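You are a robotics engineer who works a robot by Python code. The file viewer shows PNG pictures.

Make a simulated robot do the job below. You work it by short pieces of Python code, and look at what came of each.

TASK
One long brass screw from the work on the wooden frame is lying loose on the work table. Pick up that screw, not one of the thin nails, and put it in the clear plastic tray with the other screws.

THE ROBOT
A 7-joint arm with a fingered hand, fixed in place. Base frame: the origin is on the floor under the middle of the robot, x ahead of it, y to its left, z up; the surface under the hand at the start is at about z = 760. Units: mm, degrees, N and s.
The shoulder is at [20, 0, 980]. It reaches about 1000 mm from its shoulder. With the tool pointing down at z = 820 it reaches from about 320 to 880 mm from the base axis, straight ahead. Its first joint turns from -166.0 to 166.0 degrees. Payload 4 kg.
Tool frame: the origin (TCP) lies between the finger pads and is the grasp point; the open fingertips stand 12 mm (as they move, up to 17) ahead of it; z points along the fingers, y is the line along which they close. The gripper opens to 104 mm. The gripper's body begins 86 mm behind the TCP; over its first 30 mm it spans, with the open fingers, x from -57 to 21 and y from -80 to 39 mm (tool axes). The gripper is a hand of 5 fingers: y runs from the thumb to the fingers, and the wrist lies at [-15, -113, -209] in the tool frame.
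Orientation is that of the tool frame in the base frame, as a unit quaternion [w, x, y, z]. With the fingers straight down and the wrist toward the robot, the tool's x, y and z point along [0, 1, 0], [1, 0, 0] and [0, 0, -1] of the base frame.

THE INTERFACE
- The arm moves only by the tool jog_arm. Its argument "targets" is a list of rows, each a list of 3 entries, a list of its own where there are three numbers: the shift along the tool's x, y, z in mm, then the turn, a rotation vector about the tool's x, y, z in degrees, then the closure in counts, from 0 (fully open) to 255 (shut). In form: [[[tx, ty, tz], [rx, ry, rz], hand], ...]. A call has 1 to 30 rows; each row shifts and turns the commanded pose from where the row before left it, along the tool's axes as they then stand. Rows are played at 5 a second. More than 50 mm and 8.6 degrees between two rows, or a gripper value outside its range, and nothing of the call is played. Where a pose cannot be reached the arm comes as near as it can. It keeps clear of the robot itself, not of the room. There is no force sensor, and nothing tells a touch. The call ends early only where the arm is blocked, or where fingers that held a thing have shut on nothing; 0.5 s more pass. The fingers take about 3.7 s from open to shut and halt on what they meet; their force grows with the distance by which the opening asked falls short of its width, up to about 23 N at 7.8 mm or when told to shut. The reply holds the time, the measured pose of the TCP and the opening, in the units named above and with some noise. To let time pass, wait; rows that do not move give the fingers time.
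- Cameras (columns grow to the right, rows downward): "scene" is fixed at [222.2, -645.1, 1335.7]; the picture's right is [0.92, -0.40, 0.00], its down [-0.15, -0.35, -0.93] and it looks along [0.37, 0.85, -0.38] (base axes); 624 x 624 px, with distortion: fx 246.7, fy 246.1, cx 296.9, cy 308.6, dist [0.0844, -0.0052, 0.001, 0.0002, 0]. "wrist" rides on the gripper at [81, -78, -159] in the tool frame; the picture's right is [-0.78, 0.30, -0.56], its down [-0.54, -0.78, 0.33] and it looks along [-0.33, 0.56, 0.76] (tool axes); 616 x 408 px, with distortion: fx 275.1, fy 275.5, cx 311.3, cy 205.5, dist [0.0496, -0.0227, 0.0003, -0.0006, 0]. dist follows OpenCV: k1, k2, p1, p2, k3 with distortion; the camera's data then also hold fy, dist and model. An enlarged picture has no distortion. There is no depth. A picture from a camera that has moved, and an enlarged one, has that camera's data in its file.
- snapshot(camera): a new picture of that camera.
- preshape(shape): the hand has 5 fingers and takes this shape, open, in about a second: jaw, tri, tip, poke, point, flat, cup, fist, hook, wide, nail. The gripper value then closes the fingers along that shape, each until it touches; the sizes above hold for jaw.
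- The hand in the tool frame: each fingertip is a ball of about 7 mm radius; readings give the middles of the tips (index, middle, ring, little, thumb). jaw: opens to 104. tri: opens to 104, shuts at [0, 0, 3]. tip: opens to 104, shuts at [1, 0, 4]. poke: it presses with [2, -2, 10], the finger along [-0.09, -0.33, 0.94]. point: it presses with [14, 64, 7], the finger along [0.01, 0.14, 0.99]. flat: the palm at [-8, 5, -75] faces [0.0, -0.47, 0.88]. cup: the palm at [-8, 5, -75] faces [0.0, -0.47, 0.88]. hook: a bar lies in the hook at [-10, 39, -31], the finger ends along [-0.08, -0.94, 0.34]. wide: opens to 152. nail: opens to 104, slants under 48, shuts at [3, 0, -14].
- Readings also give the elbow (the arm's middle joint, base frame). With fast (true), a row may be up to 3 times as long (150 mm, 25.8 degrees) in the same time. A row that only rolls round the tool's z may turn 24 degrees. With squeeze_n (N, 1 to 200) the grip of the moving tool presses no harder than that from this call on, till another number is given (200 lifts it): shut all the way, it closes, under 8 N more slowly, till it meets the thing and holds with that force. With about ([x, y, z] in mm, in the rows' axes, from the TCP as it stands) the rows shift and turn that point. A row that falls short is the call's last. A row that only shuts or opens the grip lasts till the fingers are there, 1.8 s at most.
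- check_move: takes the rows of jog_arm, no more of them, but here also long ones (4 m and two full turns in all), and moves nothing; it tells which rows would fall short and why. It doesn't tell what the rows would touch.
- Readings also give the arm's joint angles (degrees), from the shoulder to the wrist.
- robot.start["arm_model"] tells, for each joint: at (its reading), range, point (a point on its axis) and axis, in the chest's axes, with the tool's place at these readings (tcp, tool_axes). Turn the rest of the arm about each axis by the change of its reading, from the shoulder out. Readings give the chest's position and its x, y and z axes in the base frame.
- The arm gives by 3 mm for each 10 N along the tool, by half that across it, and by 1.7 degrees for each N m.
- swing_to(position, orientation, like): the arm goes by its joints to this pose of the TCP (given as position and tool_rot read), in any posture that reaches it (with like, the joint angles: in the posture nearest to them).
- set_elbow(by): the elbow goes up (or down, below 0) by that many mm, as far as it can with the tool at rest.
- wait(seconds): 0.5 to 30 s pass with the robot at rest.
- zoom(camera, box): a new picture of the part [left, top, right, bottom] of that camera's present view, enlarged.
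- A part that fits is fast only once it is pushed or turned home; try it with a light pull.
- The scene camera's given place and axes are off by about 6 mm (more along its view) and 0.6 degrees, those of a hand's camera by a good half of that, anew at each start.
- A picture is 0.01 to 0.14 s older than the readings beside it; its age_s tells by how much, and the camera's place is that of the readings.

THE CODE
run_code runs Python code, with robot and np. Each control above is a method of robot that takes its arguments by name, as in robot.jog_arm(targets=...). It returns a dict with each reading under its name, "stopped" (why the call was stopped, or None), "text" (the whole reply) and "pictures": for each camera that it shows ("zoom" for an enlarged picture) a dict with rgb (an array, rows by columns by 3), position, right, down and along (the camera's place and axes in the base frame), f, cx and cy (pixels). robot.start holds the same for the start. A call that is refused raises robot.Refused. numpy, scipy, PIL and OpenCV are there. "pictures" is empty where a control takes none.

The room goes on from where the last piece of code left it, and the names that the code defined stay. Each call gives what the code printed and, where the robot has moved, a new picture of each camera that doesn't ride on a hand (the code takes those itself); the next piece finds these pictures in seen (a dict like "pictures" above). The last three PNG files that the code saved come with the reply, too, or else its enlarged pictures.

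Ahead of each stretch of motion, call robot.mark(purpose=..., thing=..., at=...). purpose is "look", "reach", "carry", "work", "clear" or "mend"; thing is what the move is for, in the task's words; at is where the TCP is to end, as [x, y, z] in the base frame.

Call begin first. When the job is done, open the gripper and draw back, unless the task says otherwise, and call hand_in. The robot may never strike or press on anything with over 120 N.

Request:
begin()

```text
The code runs in /workdir/runs/start0.
t: 0.0
position: [362.5, 211.8, 991.3]
tool_rot: [0.0, 0.707, 0.707, 0.0]
grip_width: 103.8
shape: jaw
fingertips: [[6.3, 57.8, 2.5], [-11.9, 58.8, 4.2], [-28.2, 59.2, -0.7], [-42.8, 56.9, -17.8], [0.3, -59.2, 2.1]]
joint angles: [32.1, -17.3, 62.3, 121.1, -7.1, 35.5, 38.0]
elbow: [-77.7, 59.5, 1339.5]
chest position: [0.8, -0.1, 980.3]
chest axes: [[1.0, 0.0004, 0.0], [-0.0004, 1.0, 0.0], [0.0, 0.0, 1.0]]
at 0 s; pictures: scene
```

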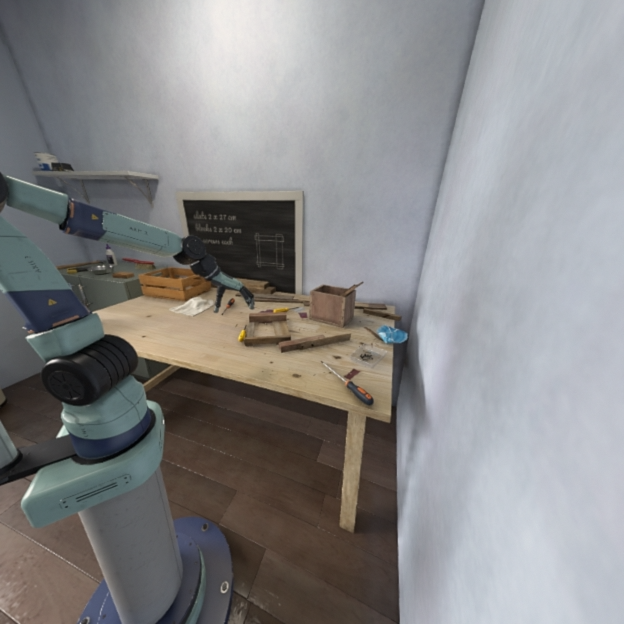

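```python
from PIL import Image
import cv2
print(robot.start.keys())
print(robot.start['arm_model'])
r=robot.zoom(camera='scene',box=[200,270,420,430]); z1=r['pictures']['zoom']; Image.fromarray(z1['rgb']).save('z1.png')
print({k:v for k,v in z1.items() if k!='rgb'}, z1['rgb'].shape)
r=robot.snapshot(camera='wrist'); w0=r['pictures']['wrist']; Image.fromarray(w0['rgb']).save('w0.png')
print({k:v for k,v in w0.items() if k!='rgb'})
r=robot.zoom(camera='scene',box=[90,250,290,410]); z2=r['pictures']['zoom']; Image.fromarray(z2['rgb']).save('z2.png')
```

```text
dict_keys(['stopped', 'text', 't', 'position', 'tool_rot', 'grip_width', 'shape', 'fingertips', 'joint angles', 'elbow', 'chest position', 'chest axes', 'pictures', 'arm_model'])
{'at': [32.14, -17.28, 62.3, 121.08, -7.1, 35.52, 38.04], 'range': [[-164.0, 164.0], [-84.0, 118.0], [-147.0, 147.0], [2.0, 152.0], [-164.0, 164.0], [-115.0, 115.0], [-172.0, 172.0]], 'point': [[20.0, 0.0, -190.0], [20.0, 0.0, 0.0], [-8.7, 18.0, 108.9], [-75.6, 60.0, 362.8], [28.4, 103.6, 317.3], [249.3, 196.2, 220.5], [291.5, 196.2, 164.6]], 'axis': [[0.0, 0.0, -1.0], [0.5319, 0.8468, 0.0], [-0.2516, 0.158, 0.9549], [-0.4686, 0.8433, -0.263], [0.8551, 0.3583, -0.3747], [-0.4925, 0.7873, -0.3709], [0.6018, 0.0002, -0.7986]], 'slides': [False, False, False, False, False, False, False], 'tcp': [362.8, 211.2, 11.2], 'tool_axes': [[-0.0004, 1.0, -0.0001], [1.0, 0.0004, 0.0], [0.0, -0.0001, -1.0]]}
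{'position': array([ 222.2, -645.1, 1335.7]), 'right': array([ 0.9183, -0.3958,  0.    ]), 'down': array([-0.1495, -0.3469, -0.9259]), 'along': array([ 0.3665,  0.8503, -0.3777]), 'f': 712.4, 'cx': 275.8, 'cy': 195.5, 'age_s': 0.095} (624, 624, 3)
{'position': array([ 284. ,  292.9, 1150.8]), 'right': array([ 0.2978, -0.7763,  0.5556]), 'down': array([-0.7765, -0.5356, -0.332 ]), 'along': array([ 0.5553, -0.3325, -0.7623]), 'f': 275.1, 'cx': 311.3, 'cy': 205.5, 'fy': 275.5, 'dist': array([ 0.0496, -0.0227,  0.0003, -0.0006,  0.    ]), 'model': 'radial', 'age_s': 0.022}
at 0 s; pictures: z1.png, w0.png, z2.png
```

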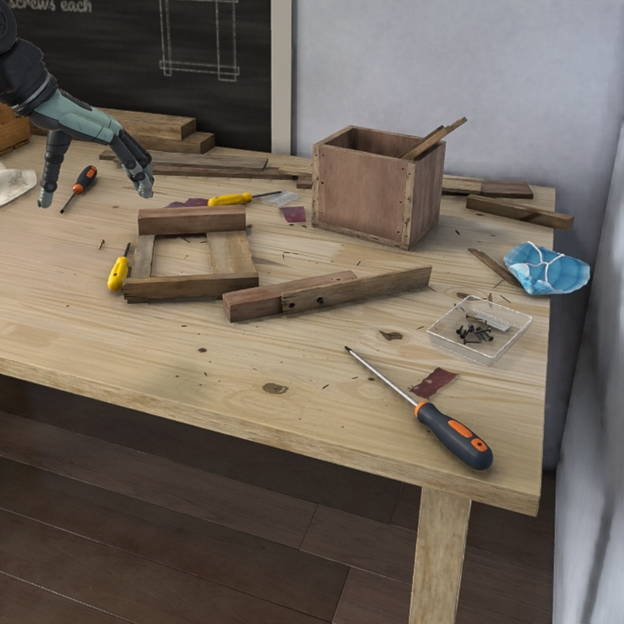

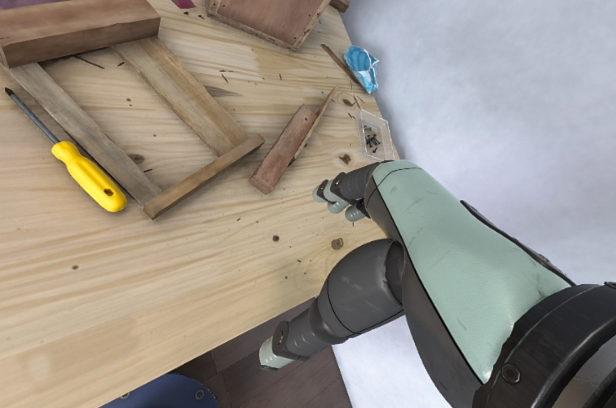

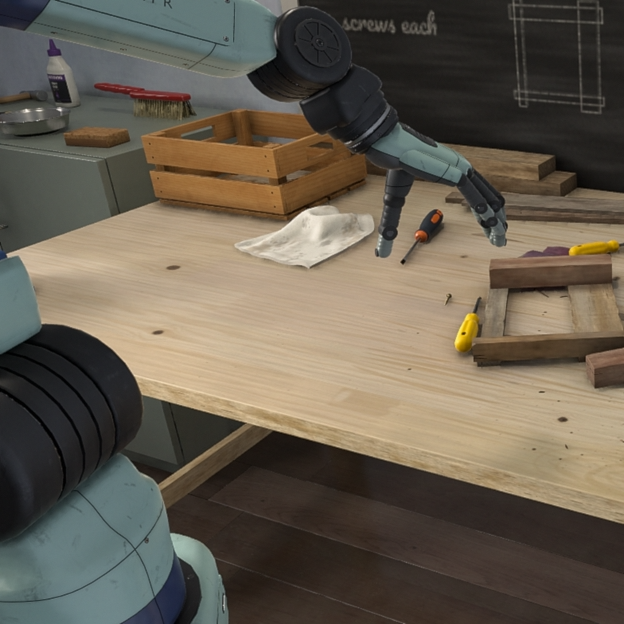

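```python
def ray(p,u,v):
    if 'dist' in p and p['dist'] is not None:
        K=np.array([[p['f'],0,p['cx']],[0,p.get('fy',p['f']),p['cy']],[0,0,1.]])
        x,y=cv2.undistortPoints(np.array([[[u,v]]],float),K,np.array(p['dist'],float))[0,0]
    else:
        x=(u-p['cx'])/p['f'];y=(v-p['cy'])/p['f']
    d=np.array(p['along'])+x*np.array(p['right'])+y*np.array(p['down'])
    return np.array(p['position'],float),d/np.linalg.norm(d)
def onz(p,u,v,z=760):
    o,d=ray(p,u,v); return o+d*(z-o[2])/d[2]
def proj(p,P):
    P=np.atleast_2d(np.array(P,float))-np.array(p['position'])
    c=np.stack([P@np.array(p['right']),P@np.array(p['down']),P@np.array(p['along'])],1)
    K=np.array([[p['f'],0,p['cx']],[0,p.get('fy',p['f']),p['cy']],[0,0,1.]])
    d=np.array(p['dist'],float) if p.get('dist') is not None else np.zeros(5)
    return cv2.projectPoints(c,np.zeros(3),np.zeros(3),K,d)[0][:,0]
sc=robot.start['pictures']['scene']
S=onz(z2,448,299); print(S, proj(sc,S))
def zm(cam,box,name):
    r=robot.zoom(camera=cam,box=[int(round(b)) for b in box]); z=r['pictures']['zoom']; Image.fromarray(z['rgb']).save(name); return z
u,v=proj(sc,S)[0]
z3=zm('scene',[u-25,v-25,u+25,v+25],'z3.png')
z4=zm('scene',[340,325,400,385],'z4.png')
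z5=zm('scene',[235,290,335,390],'z5.png')
```

```text
[393.98166781 560.0542145  760.        ] [[236.22787852 325.54476995]]
at 0 s; pictures: z3.png, z4.png, z5.png
```

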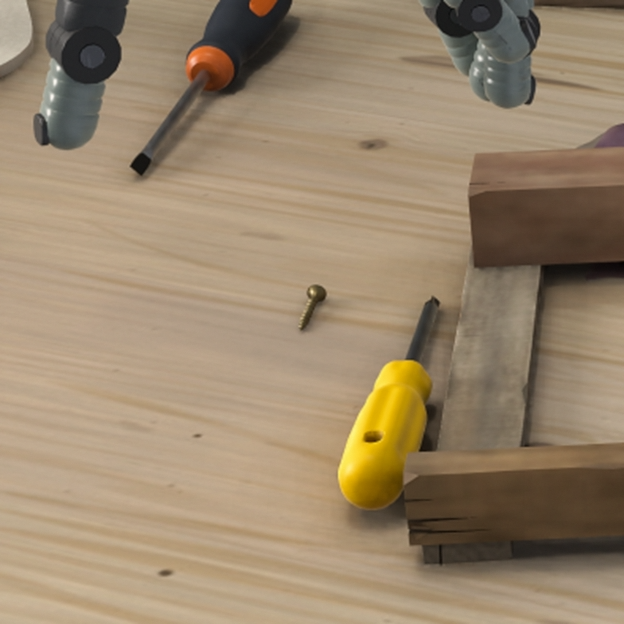

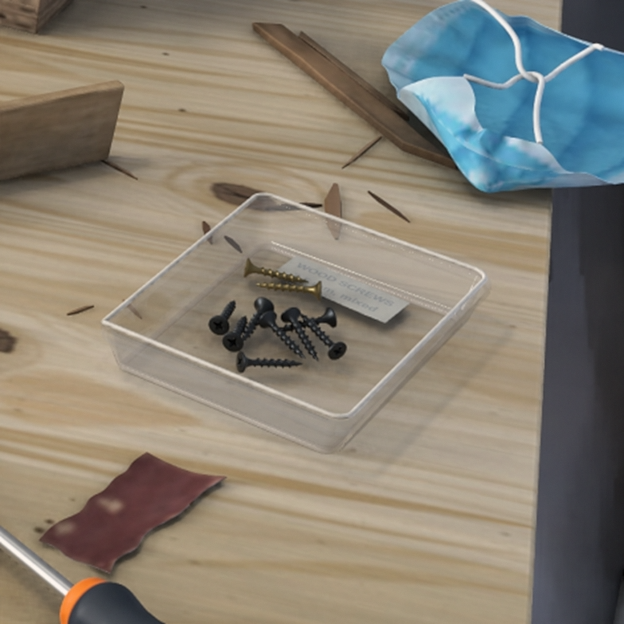

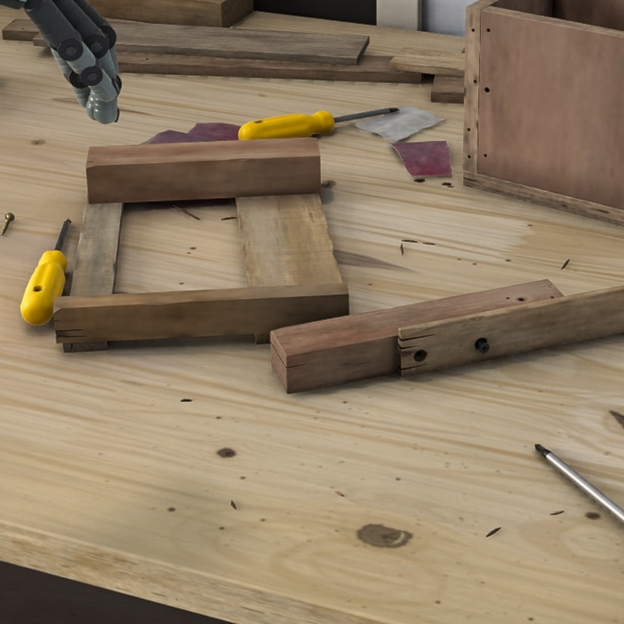

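```python
print('head',onz(z3,316,293,764),'tip',onz(z3,301,329,761))
print('sd tip',onz(z3,433,298,763),'sd handle',onz(z3,370,490,772))
for p in [(103,321),(258,194),(487,274),(345,419)]: print('tray',onz(z4,*p,785))
wa=zm('wrist',[0,40,200,240],'wa.png')
wb=zm('wrist',[240,80,420,260],'wb.png')
z6=zm('scene',[u-10,v-10,u+10,v+10],'z6.png')
```

```text
head [396.44858399 563.60491095 764.        ] tip [385.17230215 537.91822458 761.        ]
sd tip [441.30679334 541.24628272 763.        ] sd handle [380.95589835 371.6819559  772.        ]
tray [752.13960134  52.36240967 785.        ]
tray [867.2540973  107.56881152 785.        ]
tray [911.54613191  20.37705993 785.        ]
tray [795.66951829 -36.2103426  785.        ]
at 0 s; pictures: wa.png, wb.png, z6.png
```

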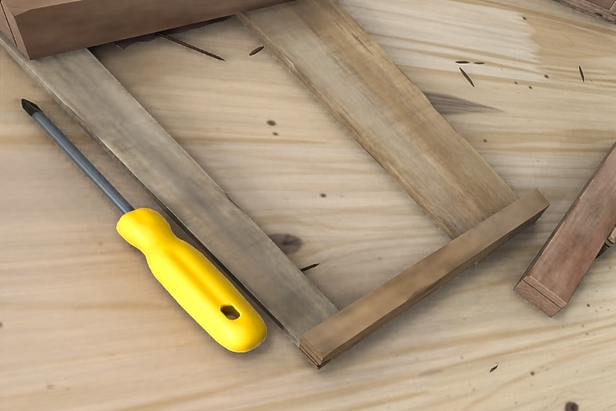

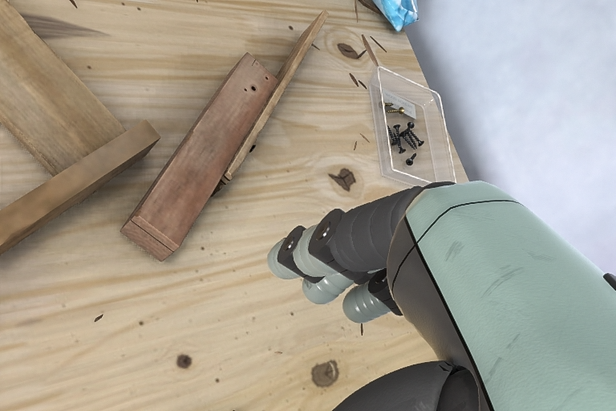

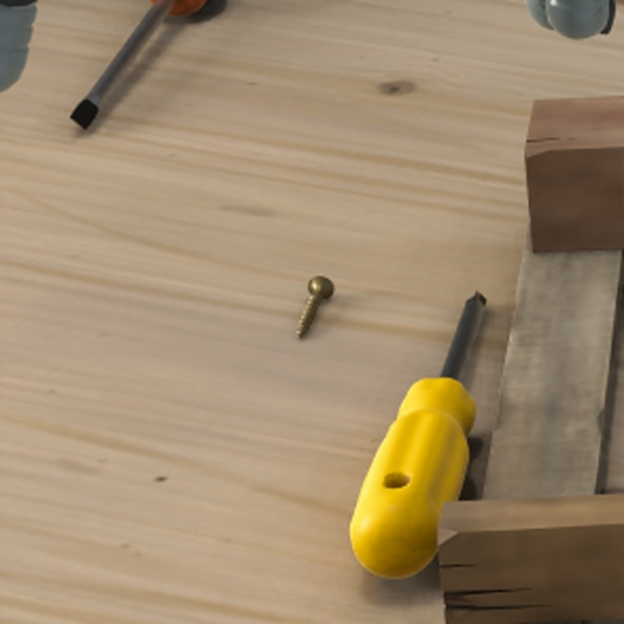

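```python
def tri(*obs):
    A=np.zeros((3,3));b=np.zeros(3);rs=[]
    for p,u,v in obs:
        o,d=ray(p,u,v);M=np.eye(3)-np.outer(d,d);A+=M;b+=M@o;rs.append((o,M))
    P=np.linalg.solve(A,b);return P.round(1),[round(float(np.linalg.norm(M@(P-o))),1) for o,M in rs]
pairs={'sdtip':((wa,22,99),(z3,433,296)),'hole':((wa,230,312),(z3,373,436)),'knot':((wb,325,373),(z5,384,536)),'knot2':((wb,184,361),(z5,226,453)),'knot3':((wb,344,179),(z1,391,335)),'chip':((wb,98,318),(z5,186,400)),'chip2':((wa,581,73),(z5,566,264)),'chip3':((wa,256,51),(z5,228,218)),
'trayA':((wb,378,67),(z4,258,194)),'trayB':((wb,439,95),(z4,487,274)),'trayC':((wb,392,170),(z4,103,321))}
for k,(a,b) in pairs.items(): print(k,tri(a,b),onz(*a).round(1),onz(*b).round(1))
print(proj(w0,[390,550,760]))
```

```text
sdtip (array([442.7, 510.5, 782.3]), [7.9, 7.9]) [461.5 526.2 760. ] [442.9 549.4 760. ]
hole (array([391.4, 370.1, 797.4]), [8.2, 8.2]) [412.4 379.  760. ] [394.  435.2 760. ]
knot (array([523.3,  47.8, 762.7]), [4.3, 4.3]) [530.2  44.9 760. ] [519.9  48.2 760. ]
knot2 (array([464.5, 162.7, 765.4]), [6.2, 6.2]) [473.9 160.2 760. ] [460.  166.5 760. ]
knot3 (array([719. ,  88.6, 765.7]), [1.2, 1.2]) [727.4  85.2 760. ] [722.4  94.7 760. ]
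chip (array([457.8, 229.2, 767.8]), [6.2, 6.2]) [468.3 227.7 760. ] [454.2 236.9 760. ]
chip2 (array([782.1, 293.9, 769.9]), [1.2, 1.2]) [797.1 294.  760. ] [790.2 308.6 760. ]
chip3 (array([563.1, 468.1, 777.3]), [4.9, 4.9]) [582.5 478.2 760. ] [567.9 495.9 760. ]
trayA (array([864.1, 103.9, 787.7]), [0.0, 0.0]) [908.2  89.5 760. ] [896.5 141.7 760. ]
trayB (array([908.5,  17.8, 786.3]), [0.9, 0.9]) [951.5  -1.5 760. ] [942.8  50.6 760. ]
trayC (array([751.8,  51.8, 785.6]), [0.2, 0.2]) [784.8  34.8 760. ] [776.2  84.  760. ]
[[-81.31220716 113.60889791]]
at 0 s; pictures: none, as the robot has not moved
```

```python
from scipy.spatial.transform import Rotation as Rot, Slerp
def q2R(q): return Rot.from_quat([q[1],q[2],q[3],q[0]])
def Rdown(yaw):
    a=np.radians(yaw); y=np.array([np.cos(a),np.sin(a),0]); z=np.array([0,0,-1.]); return Rot.from_matrix(np.stack([np.cross(y,z),y,z],1))
def rows_from(P0,R0,poses):
    rows=[];P=np.array(P0,float);R=R0
    for Pn,Rn,h in poses:
        rows.append([R.inv().apply(np.array(Pn)-P).round(3).tolist(),np.degrees((R.inv()*Rn).as_rotvec()).round(3).tolist(),int(round(h))]);P=np.array(Pn,float);R=Rn
    return rows
def line(P0,R0,P1,R1,h0,h1,n,ease=True):
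    s=np.arange(1,n+1)/n
    if ease: s=0.5*s+0.5*(0.5-0.5*np.cos(np.pi*s))
    sl=Slerp([0,1],Rot.concatenate([R0,R1]))
    return [(np.array(P0)+(np.array(P1)-np.array(P0))*t,sl(min(t,1.)),h0+(h1-h0)*t) for t in s]
st=robot.start
P0=np.array(st['position']);R0=q2R(st['tool_rot'])
Rg=Rdown(-24)
poses=[([398,540,865],Rg,0),([398,540,750],Rg,0),([398,540,900],Rg,0),([820,35,880],Rdown(-10),0),([820,35,770],Rdown(-10),0)]
print(robot.check_move(targets=rows_from(P0,R0,poses))['text'])
print(robot.check_move(targets=rows_from(P0,R0,poses[:2]))['text'])
# look over the rest of the table for other loose screws
a=zm('scene',[90,290,190,370],'a.png');b=zm('scene',[160,300,260,390],'b.png');c=zm('scene',[250,300,310,350],'c.png')
```

```text
every row is in reach
fingertips at the last pose, as now bent (base frame): [[879.0, 31.0, 767.0], [877.0, 14.0, 766.0], [874.0, -3.0, 770.0], [869.0, -18.0, 789.0], [762.0, 45.0, 768.0]]
every row is in reach
fingertips at the last pose, as now bent (base frame): [[454.0, 521.0, 747.0], [448.0, 505.0, 746.0], [441.0, 490.0, 750.0], [433.0, 477.0, 769.0], [344.0, 563.0, 748.0]]
at 0 s; pictures: scene, a.png, b.png, c.png
```

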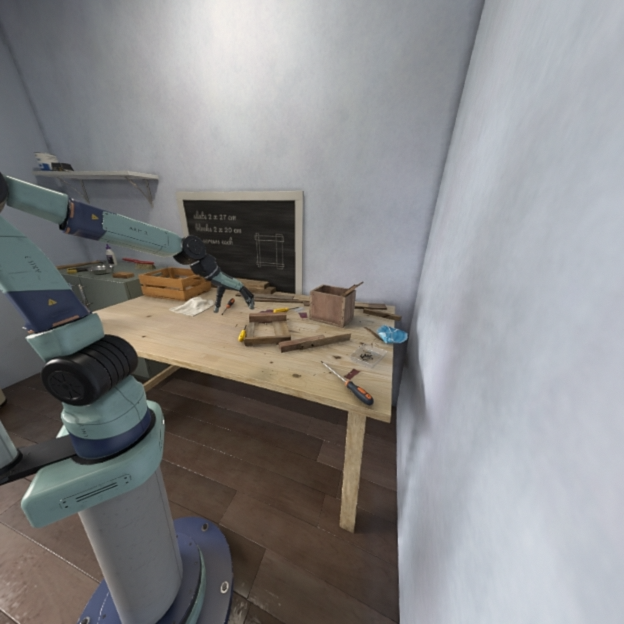

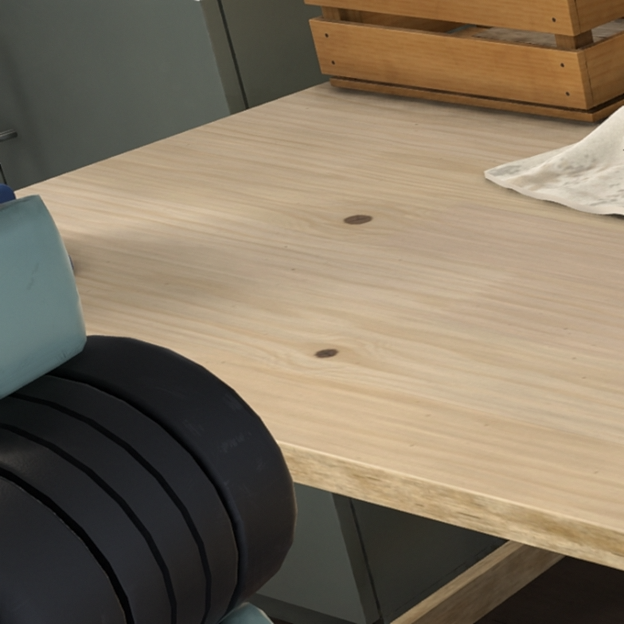

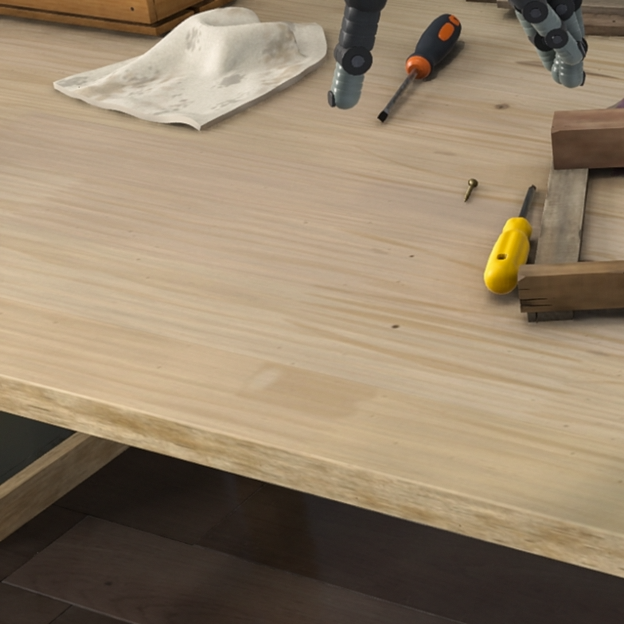

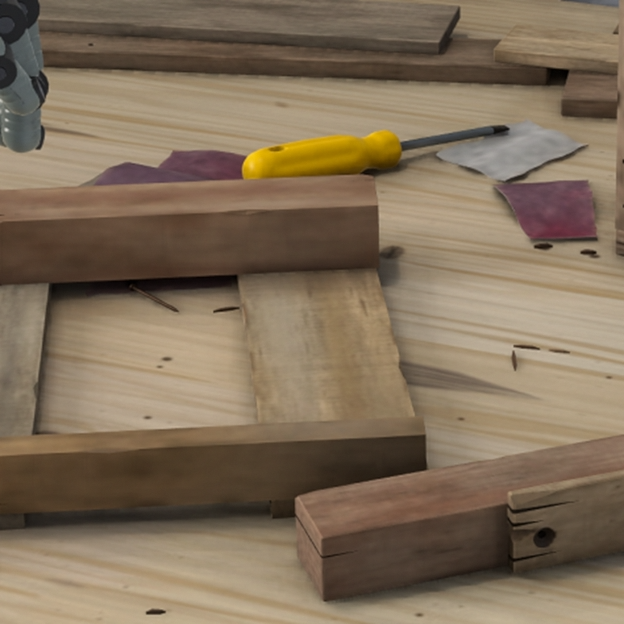

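```python
robot.mark(purpose='reach',thing='long brass screw',at=[403,535,760])
r=robot.preshape(shape='nail'); print(r['text'])
Pc=np.array([403,535,860.]);Rc=Rg;hc=190
r=robot.jog_arm(targets=rows_from(P0,R0,line(P0,R0,Pc,Rc,0,hc,14))); print(r['text'])
r1=r
w1=robot.snapshot(camera='wrist')['pictures']['wrist']; Image.fromarray(w1['rgb']).save('w1.png')
u1,v1=proj(w1,[403,535,762])[0]; print(u1,v1)
w1z=zm('wrist',[u1-75,v1-50,u1+75,v1+50],'w1z.png')
s1=zm('scene',[u-30,v-45,u+30,v+15],'s1.png')
```

```text
t: 0.9
position: [362.6, 211.6, 991.4]
tool_rot: [0.0, 0.707, 0.707, 0.0]
grip_width: 103.1
shape: nail
fingertips: [[0.7, 58.0, 3.4], [-8.2, -3.1, -42.8], [-24.4, -6.5, -50.4], [-36.1, -9.4, -55.5], [0.3, -59.2, 2.1]]
joint angles: [32.1, -17.3, 62.3, 121.1, -7.1, 35.5, 38.1]
elbow: [-77.7, 59.5, 1339.5]
chest position: [0.8, -0.1, 980.3]
chest axes: [[1.0, 0.0, 0.0], [0.0, 1.0, 0.0], [0.0, 0.0, 1.0]]
t: 4.4
position: [404.5, 535.0, 858.8]
tool_rot: [0.0, 0.839, 0.544, 0.002]
grip_width: 26.0
shape: nail
fingertips: [[2.4, 19.0, -15.0], [-9.3, -4.5, -47.9], [-24.5, -6.5, -55.5], [-35.6, -8.5, -62.3], [1.6, -20.8, -15.3]]
joint angles: [87.8, -61.8, 122.2, 66.4, 12.9, 62.7, 76.8]
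elbow: [6.5, 333.9, 1160.3]
joints allow a turn about the tool's z of: [60.0, -60.0]
chest position: [0.8, -0.1, 980.3]
chest axes: [[1.0, 0.0, 0.0], [0.0, 1.0, 0.0], [0.0, 0.0, 1.0]]
252.96187287015437 277.3140672386221
at 4 s; pictures: scene, w1.png, w1z.png, s1.png
```

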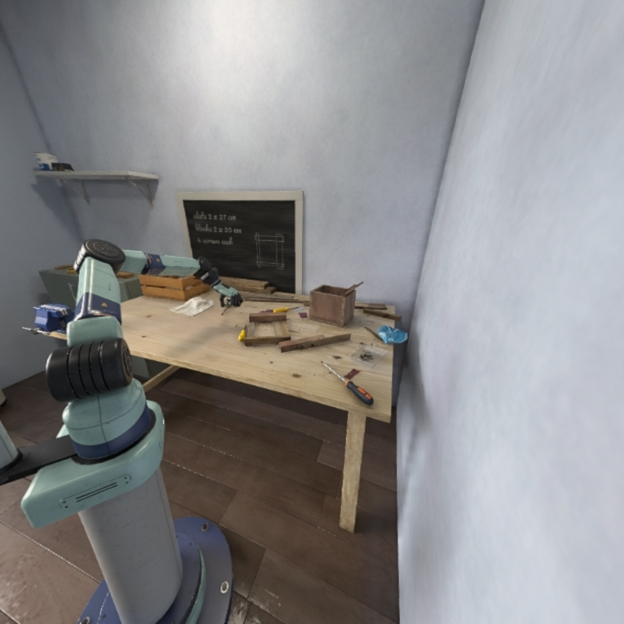

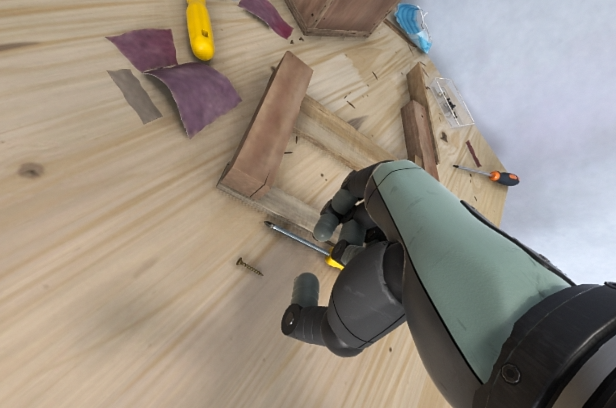

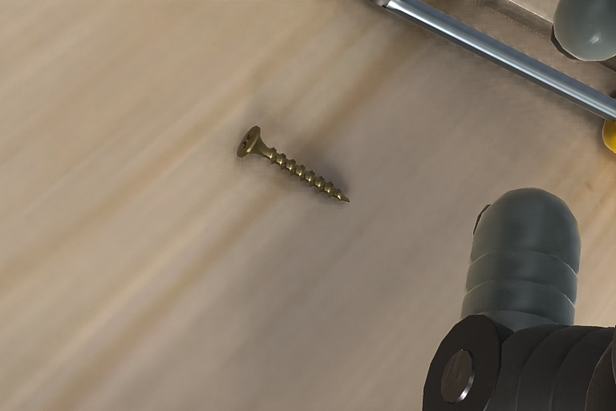

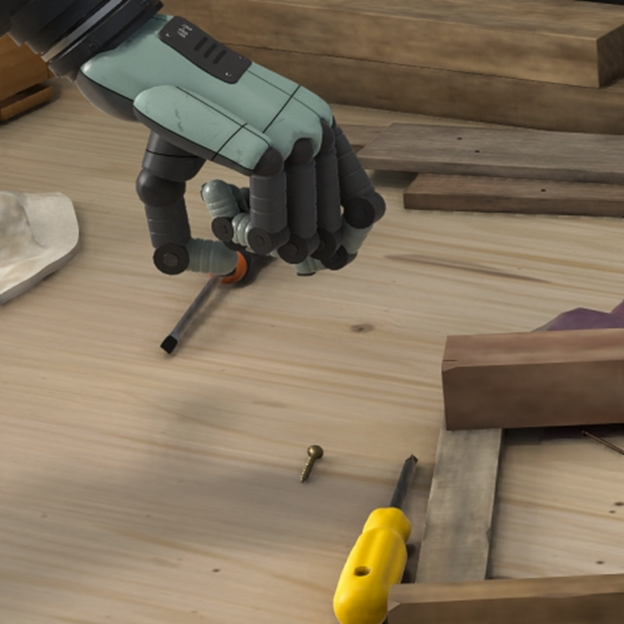

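```python
print('head',onz(w1z,248,141,764),'tip',onz(w1z,350,201,761))
print(tri((w1z,248,141),(z6,321,287)),tri((w1z,350,201),(z6,300,338)))
w1f=zm('wrist',[250,200,370,310],'w1f.png')
w1g=zm('wrist',[270,60,400,190],'w1g.png')
w1h=zm('wrist',[400,70,520,190],'w1h.png')
P1=np.array(r1['position']);R1=q2R(r1['tool_rot'])
ft=P1+R1.apply(np.array(r1['fingertips']));print(ft,proj(w1f,ft),proj(s1,ft),w1f['f'])
```

```text
head [417.16343551 550.43749991 764.        ] tip [405.1030698  523.44867086 761.        ]
(array([405.4, 554. , 770.6]), [10.2, 10.2]) (array([393.8, 527.5, 766.8]), [10.2, 10.2])
[[422.77516265 529.40558818 873.84928525]
 [396.43615943 528.24144306 906.65860825]
 [388.38255918 515.1640193  914.20317654]
 [382.00459874 505.83146807 920.96151275]
 [386.11196126 544.91478776 874.05998084]] [[366.43062716  96.04527302]
 [513.21131204 201.97544631]
 [618.42983422 251.91891081]
 [703.6135558  291.34729839]
 [306.17959209 297.07624053]] [[362.16198311 266.93976976]
 [301.52928353 211.9590112 ]
 [287.85762993 208.25795291]
 [276.20354936 202.96916337]
 [280.05261763 266.74075376]] 1035.4
at 4 s; pictures: w1f.png, w1g.png, w1h.png
```

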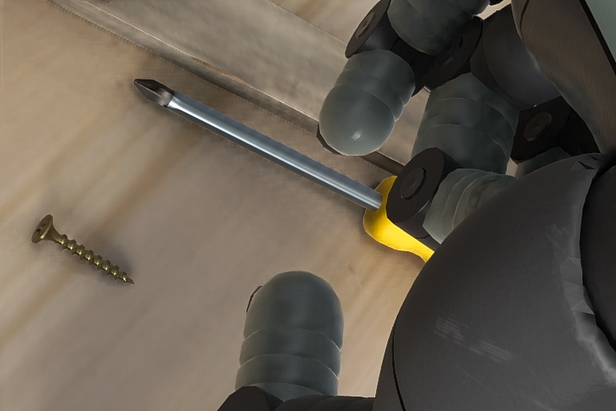

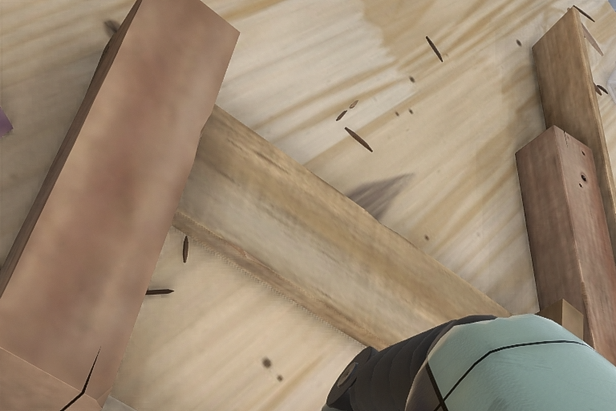

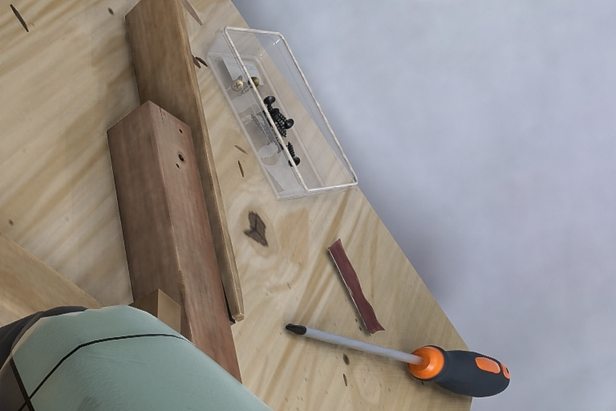

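```python
from scipy.optimize import least_squares
for p in (z1,z2,z3,z4,z5,z6,c,s1): p['cam']='s'
for p in (w0,wa,wb): p['cam']='w';p['st']=0
for p in (w1,w1z,w1f,w1g,w1h): p['cam']='w';p['st']=1
F={ # name:(height over table or None, obs)
'sdtip':(None,[(wa,22,99),(w1f,134,81),(z3,433,296)]),
'spotA':(0,[(wa,271,123),(w1g,266,363),(c,166,358)]),
'spotB':(0,[(wa,276,133),(w1g,279,378),(c,162,366)]),
'chip3':(.5,[(wa,256,51),(w1g,185,249),(c,226,309)]),
'nail':(1,[(wa,224,59),(w1g,174,291),(c,178,311)]),
'chip4':(.5,[(wa,466,77),(w1g,358,139),(c,514,360)]),
'chip5':(.5,[(wa,462,62),(w1g,341,115),(c,527,348)]),
'chip2':(.5,[(wa,581,73),(w1g,434,49),(z5,566,264)]),
'knot3':(0,[(wb,344,179),(w1h,256,229),(z1,391,335)]),
'trayA':(None,[(wb,378,67),(z4,258,194),(w1h,226,28)]),
'trayB':(None,[(wb,439,95),(z4,487,274),(w1h,280,35)]),
'trayC':(None,[(wb,392,170),(z4,103,321),(w1h,307,191)]),
'trayD':(None,[(z4,345,419),(w1h,357,183)]),
'head':(4.2,[(w1z,248,141),(z6,321,287)]),
'tip':(.7,[(w1z,350,201),(z6,300,338)]),
'hole':(None,[(wa,230,312),(z3,373,436)]),
'knot':(0,[(wb,325,373),(z5,384,536)]),'knot2':(0,[(wb,184,361),(z5,226,453)]),'chip':(.5,[(wb,98,318),(z5,186,400)])}
KN=[(w1f,355,119,ft[0],1.5),(w1f,297,315,ft[4],1.5),(s1,228,262,ft[4],3)]
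def adj(p,x):
    q=dict(p);M=np.stack([p['right'],p['down'],p['along']],1)
    e=x[0:6] if p['cam']=='s' else x[6:12]+x[13+6*p['st']:19+6*p['st']]
    q['position']=np.array(p['position'])+M@e[:3];M2=M@Rot.from_rotvec(np.radians(e[3:])).as_matrix()
    q['right'],q['down'],q['along']=M2.T;return q
def BA(F,KN,ns):
    names=list(F);n0=13+6*ns
    x0=np.zeros(n0+3*len(names));x0[12]=760
    for i,k in enumerate(names): x0[n0+3*i:n0+3*i+3]=tri(*F[k][1])[0]
    def res(x):
        r=list(x[0:6]/[6,6,9,.6,.6,.6])+list(x[6:12]/[3.5,3.5,4.5,.35,.35,.35])+[(x[12]-760)/5]
        for s in range(ns): r+=list(x[13+6*s:19+6*s]/[.4,.4,.4,.08,.08,.08])
        for i,k in enumerate(names):
            P=x[n0+3*i:n0+3*i+3];h,obs=F[k]
            if h is not None: r.append((P[2]-x[12]-h)/.5)
            for p,u,v in obs: r+=list((proj(adj(p,x),P)[0]-[u,v])/(3 if 'tray' in k or 'knot' in k else 1.5))
        for p,u,v,P,s in KN:
            d=np.linalg.norm(P-p['position']);r+=list((proj(adj(p,x),P)[0]-[u,v])*d/p['f']/s)
        return np.array(r)
    s=least_squares(res,x0,loss='soft_l1');x=s.x;sd=np.sqrt(np.diag(np.linalg.inv(s.jac.T@s.jac)))
    print('cost',s.cost,len(s.fun));print('scene',x[:6].round(2),'wrist',x[6:12].round(2),'table',x[12].round(1),sd[12].round(1))
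    out={k:x[n0+3*i:n0+3*i+3] for i,k in enumerate(names)}
    for i,k in enumerate(names): print(k,out[k].round(1),sd[n0+3*i:n0+3*i+3].round(1))
    print('KN res',s.fun[-2*len(KN):].round(2))
    return x,out
X,PT=BA(F,KN,2)
d=PT['head']-PT['tip'];print(np.linalg.norm(d),np.degrees(np.arctan2(d[1],d[0])))
s1b=zm('scene',[u-25,v-40,u+15,v+0],'s1b.png')
w1t=zm('wrist',[270,260,350,350],'w1t.png')
w1i=zm('wrist',[295,180,375,250],'w1i.png')
```

```text
cost 6.447909351499653 144
scene [ 1.31e+00  3.34e+00  2.05e+01 -1.00e-02  8.30e-01  2.80e-01] wrist [ 1.87 -3.55 -1.7  -0.1  -0.02 -0.04] table 761.5 1.9
sdtip [462.5 525.4 765.8] [1.1 1.6 2. ]
spotA [542.4 440.2 761.6] [1.3 1.7 1.9]
spotB [537.7 433.6 761.4] [1.3 1.7 1.9]
chip3 [585.6 479.  762. ] [1.3 1.6 2. ]
nail [562.9 485.4 762.7] [1.3 1.6 2. ]
chip4 [693.7 369.6 762. ] [1.7 1.9 2. ]
chip5 [705.2 379.6 761.9] [1.7 1.9 2. ]
chip2 [799.6 293.5 762.1] [2.3 2.3 2. ]
knot3 [730.9  85.  761.5] [3.1 3.6 2. ]
trayA [876.3 100.5 783.9] [3.1 3.1 2.5]
trayB [918.6  14.4 783.3] [3.5 3.4 2.5]
trayC [761.9  47.8 783.4] [2.7 3.2 2.4]
trayD [803.9 -39.4 783.1] [3.1 3.6 2.5]
head [419.6 549.8 765.4] [1.2 1.6 2. ]
tip [407.5 522.7 762.3] [1.2 1.6 1.9]
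hole [406.1 374.1 788.1] [1.3 1.8 2.1]
knot [532.5  44.2 761.5] [2.4 3.  2. ]
knot2 [475.9 160.3 761.5] [2.1 2.6 2. ]
chip [470.5 228.1 762. ] [1.6 1.9 2. ]
KN res [ 0.23 -0.74 -0.15 -0.09 -0.27  0.02]
29.88904539395141 65.94760277618974
at 4 s; pictures: s1b.png, w1t.png, w1i.png
```

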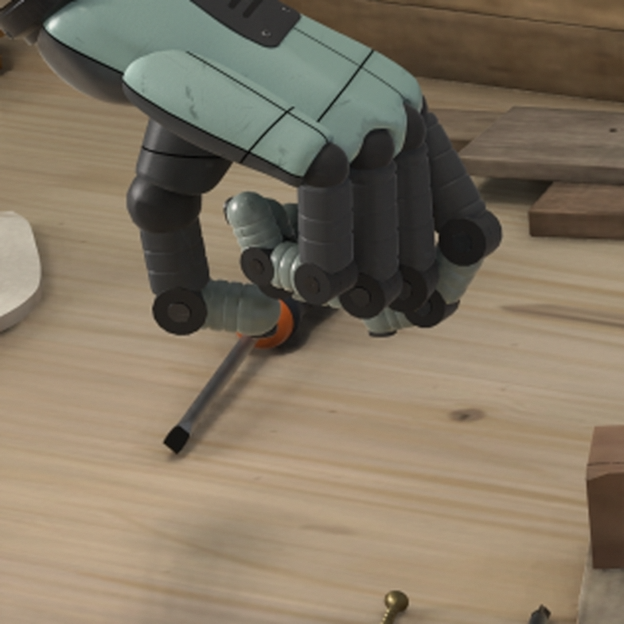

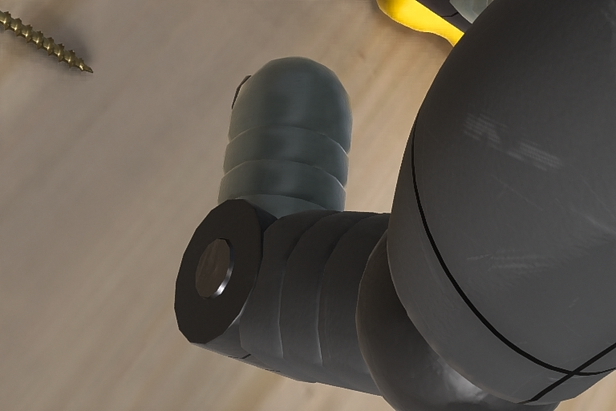

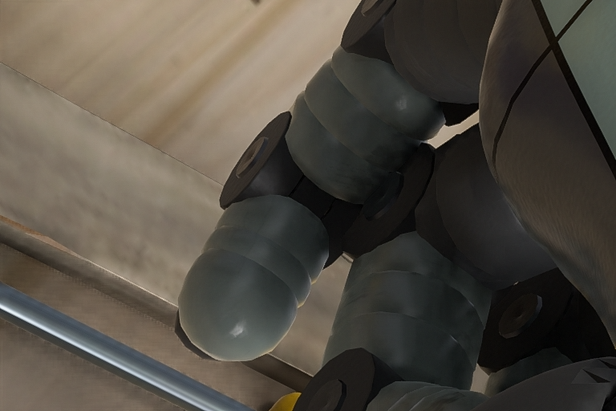

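```python
s1b['cam']='s'
for p in (w1t,w1i): p['cam']='w';p['st']=1
def totool(P,Pt=P1,Rt=R1): return Rt.inv().apply(np.array(P)-Pt)
def onx(p,u,v,x,Pt=P1,Rt=R1):
    o,d=ray(adj(p,X),u,v);o=totool(o,Pt,Rt);d=Rt.inv().apply(d);return (o+d*(x-o[0])/d[0]).round(1)
print('index tip',onx(w1i,237,303,2.4),'DIP',onx(w1i,253,158,12),'PIP',onx(w1i,372,3,13), onx(w1,348,180,14))
print('thumb tip',onx(w1t,293,116,1.6),'IP',onx(w1t,213,268,12))
print(totool(tri((adj(w1i,X),253,158),(adj(s1b,X),430,306))[0]))
G=np.array([414.1,537.5,761.5])
for n,(uu,vv,zz) in {'slat corner':(217,186,762),'block bottom':(248,198,772),'slat':(290,222,762),'shaft':(300,240,769)}.items():
    P=onz(adj(w1,X),uu,vv,zz);print(n,P.round(1),totool(P,G,Rg).round(1))
print(totool(PT['sdtip'],G,Rg))
P=tri((adj(w1,X),264,184),(adj(z6,X),526,146));print(P,totool(P[0],G,Rg))
```

```text
index tip [  2.4  17.6 -15.5] DIP [ 12.   28.8 -25.8] PIP [ 13.   43.2 -42.9] [ 14.   40.6 -47. ]
thumb tip [  1.6 -21.6 -15.8] IP [ 12.  -46.2 -28. ]
[  7.26503454  33.07232275 -17.30377823]
slat corner [494.5 575.4 762. ] [67.3 58.  -0.5]
block bottom [483.4 546.2 772. ] [ 36.1  59.7 -10.5]
slat [468.5 491.1 762. ] [-20.3  68.5  -0.5]
shaft [446.5 482.8 769. ] [-36.8  51.9  -7.5]
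[ 8.61556267 49.19679133 -4.32093652]
(array([485.5, 543.2, 803.9]), [0.6, 0.6]) [ 34.24820542  62.90874681 -42.4       ]
at 4 s; pictures: none, as the robot has not moved
```

```python
robot.mark(purpose='reach',thing='long brass screw',at=[413.7,534.9,754])
Pn=np.array([413.7,534.9,763.5])
poses=line(P1,Rg,Pn,Rg,190,214,7)
poses=[(P,R,min(214,190+8*(i+1))) for i,(P,R,h) in enumerate(poses)]
r2=robot.jog_arm(targets=rows_from(P1,Rg,poses)); print(r2['text'])
P2=np.array(r2['position']);R2=q2R(r2['tool_rot'])
w2=robot.snapshot(camera='wrist')['pictures']['wrist']; Image.fromarray(w2['rgb']).save('w2.png')
w2z=zm('wrist',[260,210,380,290],'w2z.png')
s2=zm('scene',[u-20,v-25,u+20,v+15],'s2.png')
```

```text
t: 6.5
position: [410.5, 534.7, 764.0]
tool_rot: [0.0, 0.837, 0.547, 0.002]
grip_width: 17.4
shape: nail
fingertips: [[3.0, 16.3, -14.1], [-9.0, -4.0, -47.0], [-24.1, -7.4, -55.2], [-36.7, -8.0, -62.1], [3.0, -16.2, -14.5]]
joint angles: [89.5, -69.6, 125.4, 67.3, 15.5, 55.2, 80.1]
elbow: [17.1, 356.1, 1111.0]
joints allow a turn about the tool's z of: [60.0, -50.0]
chest position: [0.8, -0.1, 980.3]
chest axes: [[1.0, 0.0, 0.0], [0.0, 1.0, 0.0], [0.0, 0.0, 1.0]]
at 6 s; pictures: scene, w2.png, w2z.png, s2.png
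```

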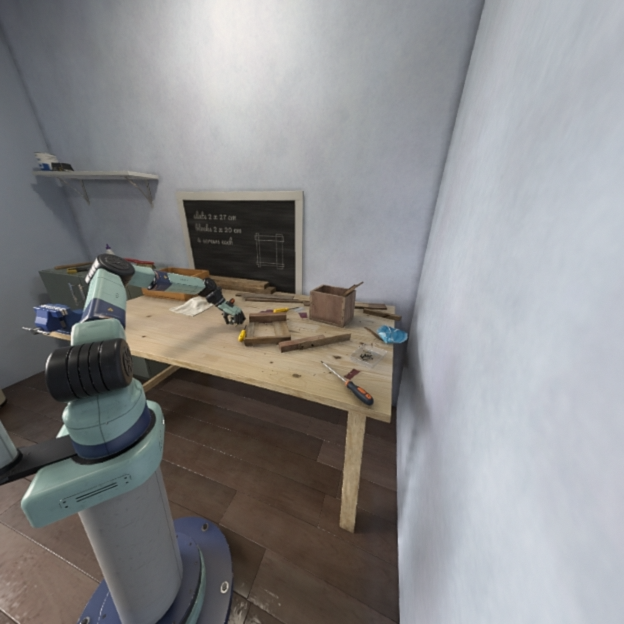

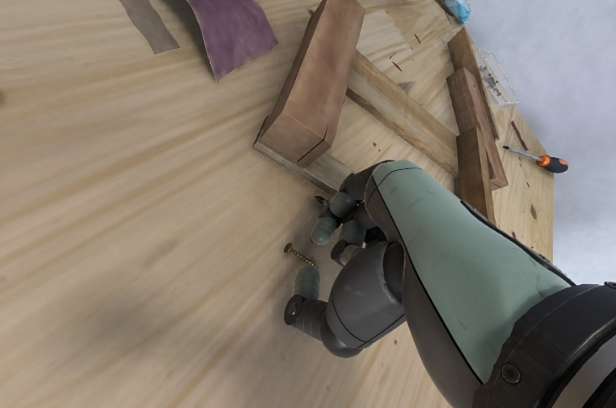

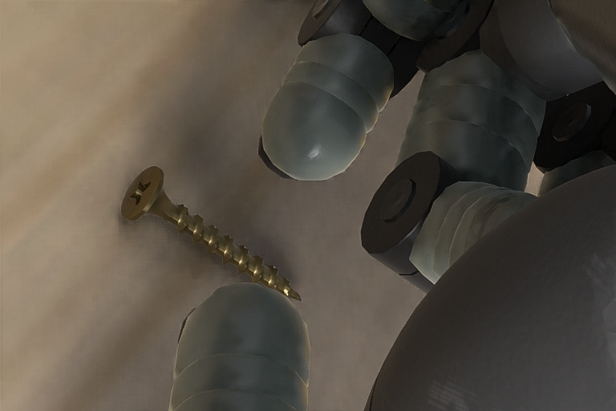

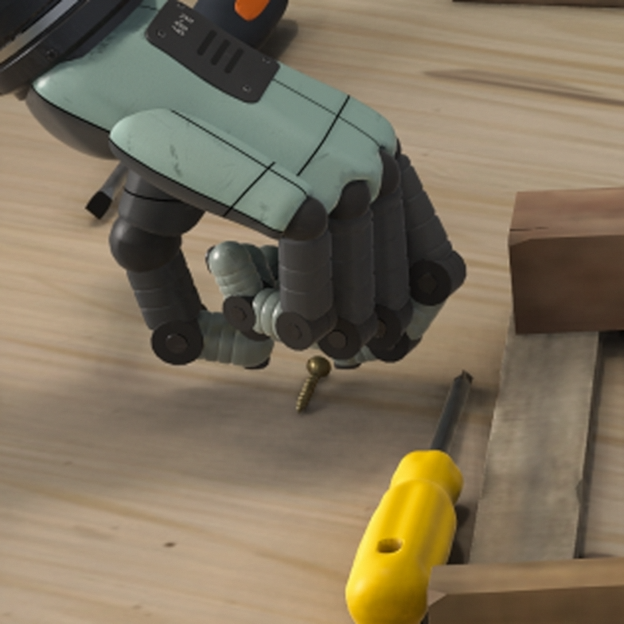

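```python
for p in (w2,w2z): p['cam']='w';p['st']=2
s2['cam']='s'
F['head'][1].append((w2z,142,194));F['tip'][1].append((w2z,301,299))
ft2=P2+R2.apply(np.array(r2['fingertips']))
KN2=[(w1i,237,303,ft[0],1.),(w1t,293,116,ft[4],1.),(s1b,256,311,ft[4],1.5),(w2z,313,130,ft2[0],1.),(w2z,246,344,ft2[4],1.),(s2,250,341,ft2[4],1.5)]
X,PT=BA(F,KN2,3)
print(totool(PT['head'],P2,R2),totool(PT['tip'],P2,R2))
print(ft2[[0,4]], w2z['position'], P2+R2.apply([81,-78,-159]))
for i in range(3):
    rr=robot.snapshot(camera='wrist'); print({k:rr.get(k) for k in ('position','tool_rot','grip_width','fingertips')},rr['pictures']['wrist']['position'])
```

```text
cost 9.922959195616286 160
scene [ 3.61  4.89 17.43 -0.04  0.78  0.34] wrist [ 1.97 -4.68 -1.72 -0.35  0.06 -0.14] table 759.5 1.0
sdtip [462.8 524.5 763.9] [0.8 0.9 1.1]
spotA [542.8 439.  759.6] [1.  1.2 1.1]
spotB [538.  432.3 759.5] [1.  1.2 1.1]
chip3 [586.1 477.9 760. ] [1.1 1.2 1.1]
nail [563.4 484.4 760.7] [1.  1.2 1.1]
chip4 [694.4 368.1 760. ] [1.6 1.6 1.1]
chip5 [705.9 378.1 759.8] [1.6 1.6 1.1]
chip2 [800.3 291.7 760. ] [2.3 2.1 1.2]
knot3 [731.5  82.3 759.5] [3.2 3.4 1.1]
trayA [877.2  98.1 781.8] [3.2 3.  1.9]
trayB [919.5  11.7 781.1] [3.6 3.3 2. ]
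trayC [762.5  45.2 781.6] [2.8 3.  1.8]
trayD [804.6 -42.3 781.2] [3.3 3.5 2. ]
head [419.5 549.2 763.3] [0.6 0.8 1. ]
tip [407.4 521.8 760.3] [0.7 0.9 1. ]
hole [406.4 373.4 785.9] [1.  1.3 1.4]
knot [532.9  41.6 759.5] [2.4 2.8 1.1]
knot2 [476.2 158.3 759.5] [2.1 2.4 1.1]
chip [470.9 226.4 760. ] [1.4 1.5 1.1]
KN res [ 0.16 -0.88 -0.01 -0.57  1.09 -0.29  0.23  0.09 -0.31  1.21 -0.37  0.43]
[16.87830849  2.41675041  0.76216162] [-13.09708702   2.33259836   3.61402919]
[[426.58591933 530.87311574 778.14560554]
 [396.81855585 543.91941463 778.47447684]] [371.6 641.7 922.4] [371.04601903 639.85134099 923.09927364]
{'position': None, 'tool_rot': None, 'grip_width': None, 'fingertips': None} [371.6 641.7 922.4]
{'position': None, 'tool_rot': None, 'grip_width': None, 'fingertips': None} [371.6 641.7 922.4]
{'position': None, 'tool_rot': None, 'grip_width': None, 'fingertips': None} [371.6 641.7 922.4]
at 6 s; pictures: none, as the robot has not moved
```

```python
r3=robot.jog_arm(targets=[[[0.4,1.8,5],[0,0,0],214],[[0.1,0.5,4.5],[0,0,0],214],[[0,0,3],[0,0,0],214]]); print(r3['text'])
P3=np.array(r3['position']);R3=q2R(r3['tool_rot'])
print(P3+R3.apply(np.array(r3['fingertips']))[[0,4]])
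print(totool(PT['head'],P3,R3),totool(PT['tip'],P3,R3))
w3z=zm('wrist',[260,210,380,290],'w3z.png')
s3=zm('scene',[u-20,v-25,u+20,v+15],'s3.png')
```

```text
t: 7.5
position: [415.1, 533.9, 752.2]
tool_rot: [0.0, 0.838, 0.545, 0.002]
grip_width: 17.5
shape: nail
fingertips: [[3.0, 16.3, -14.1], [-9.0, -4.0, -47.0], [-24.1, -7.4, -55.2], [-36.7, -8.0, -62.1], [3.0, -16.2, -14.5]]
joint angles: [89.9, -70.7, 125.6, 67.2, 15.9, 54.3, 80.2]
elbow: [20.3, 358.2, 1102.8]
joints allow a turn about the tool's z of: [60.0, -50.0]
chest position: [0.8, -0.1, 980.3]
chest axes: [[1.0, 0.0, 0.0], [0.0, 1.0, 0.0], [0.0, 0.0, 1.0]]
[[431.16880982 530.00155293 766.34551029]
 [401.45972052 543.18000917 766.67460554]]
[ 15.79439001  -2.16174868 -11.05147758] [-14.18107211  -2.11270943  -8.1994902 ]
at 8 s; pictures: scene, w3z.png, s3.png
```

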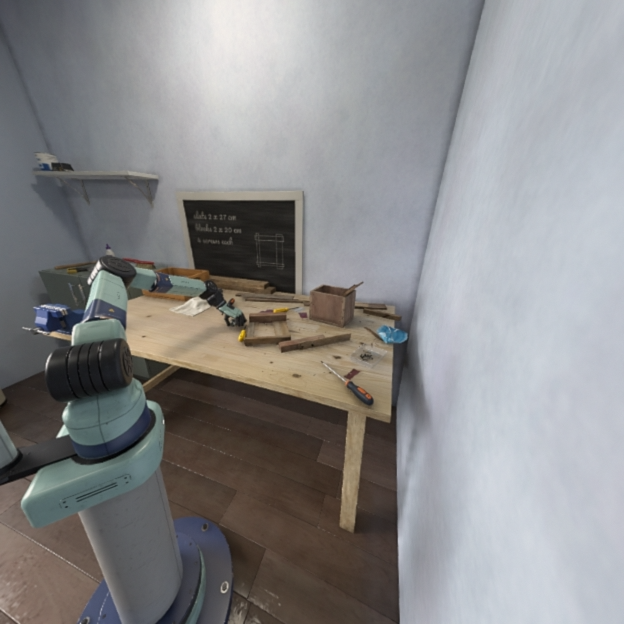

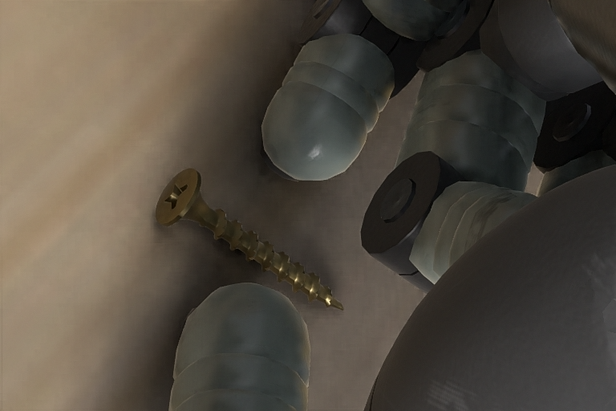

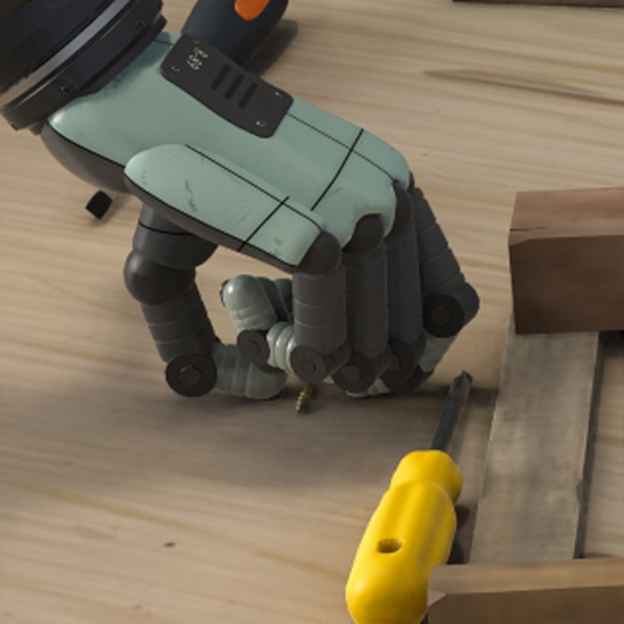

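```python
w3z['cam']='w';w3z['st']=3
F['head'][1].append((w3z,177,196));F['tip'][1].append((w3z,344,308))
ft3=P3+R3.apply(np.array(r3['fingertips']))
import io,contextlib
with contextlib.redirect_stdout(io.StringIO()) as f: X,PT=BA(F,KN2+[(w3z,313,130,ft3[0],1.),(w3z,246,344,ft3[4],1.)],4)
print(f.getvalue()[:200]);print(totool(PT['head'],P3,R3),totool(PT['tip'],P3,R3))
print(onx(w3z,313,130,3,P3,R3),onx(w3z,246,344,3,P3,R3))
im=np.hstack([w2z['rgb'][50:400,100:420],w3z['rgb'][50:400,100:420]]).astype(float)
Image.fromarray((255*(im/255)**.6).astype(np.uint8)).resize((1280,700)).save('cmp.png')
```

```text
cost 11.893819908718932 174
scene [ 2.84  4.69 18.88 -0.04  0.81  0.33] wrist [ 1.56 -4.49 -1.25 -0.29  0.04 -0.1 ] table 759.6 1.0
sdtip [463.  524.8 764. ] [0.7 0.9 1.1]
spotA [542.9 439.4 759.7] [0
[ 16.17783072  -1.95889254 -11.16185072] [-13.79468357  -1.9354038   -8.3366751 ]
[  3.   14.6 -15.4] [  3.  -16.5 -16.2]
at 8 s; pictures: cmp.png
```

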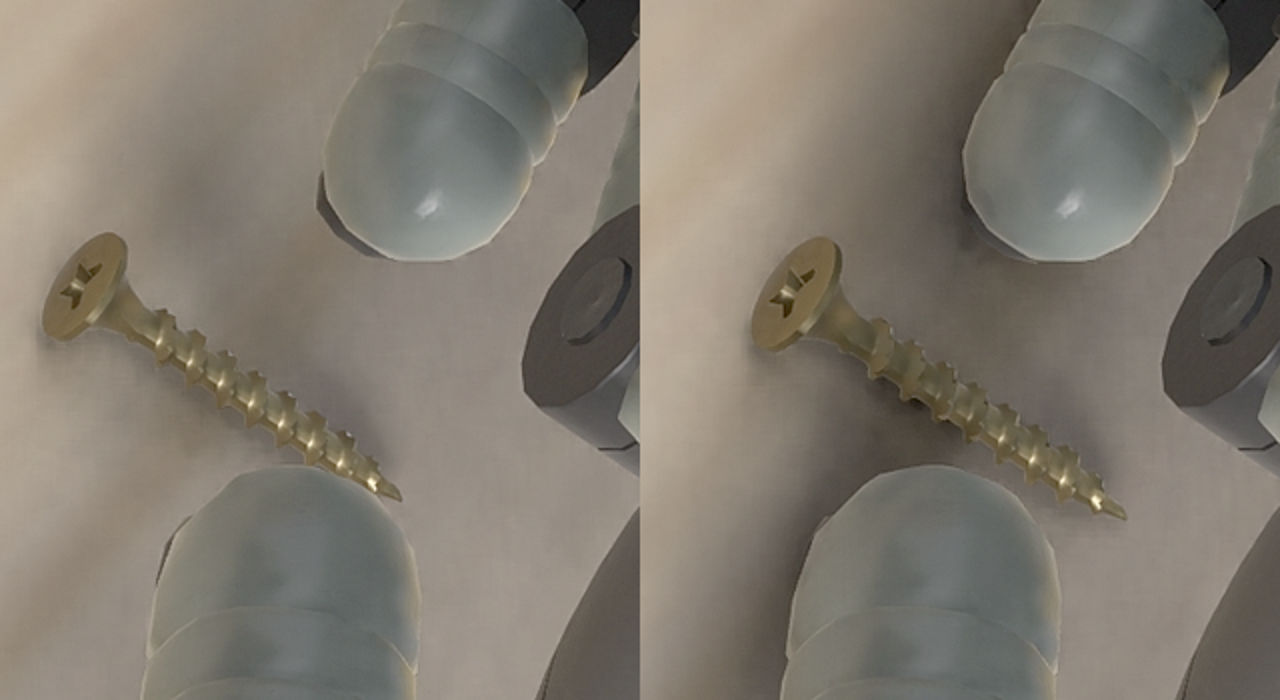

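```python
r4=robot.jog_arm(targets=[[[0,-0.8,0.7],[0,0,0],214],[[0,0,0],[0,0,0],255]],squeeze_n=5); print(r4['text'])
w4z=zm('wrist',[260,210,380,290],'w4z.png')
s4=zm('scene',[u-20,v-25,u+20,v+15],'s4.png')
```

```text
t: 9.6
position: [414.7, 534.2, 751.7]
tool_rot: [0.002, 0.839, 0.545, 0.003]
grip_width: 1.5
shape: nail
fingertips: [[3.9, 5.4, -15.3], [-8.5, -3.8, -55.8], [-24.5, -7.6, -61.7], [-36.1, -6.9, -67.4], [4.0, -9.0, -15.7]]
joint angles: [89.8, -70.8, 125.6, 67.2, 16.0, 54.2, 80.3]
elbow: [20.3, 358.2, 1102.8]
joints allow a turn about the tool's z of: [60.0, -50.0]
chest position: [0.8, -0.2, 980.3]
chest axes: [[1.0, 0.0, 0.0], [0.0, 1.0, 0.0001], [0.0, -0.0001, 1.0]]
at 10 s; pictures: scene, w4z.png, s4.png
```

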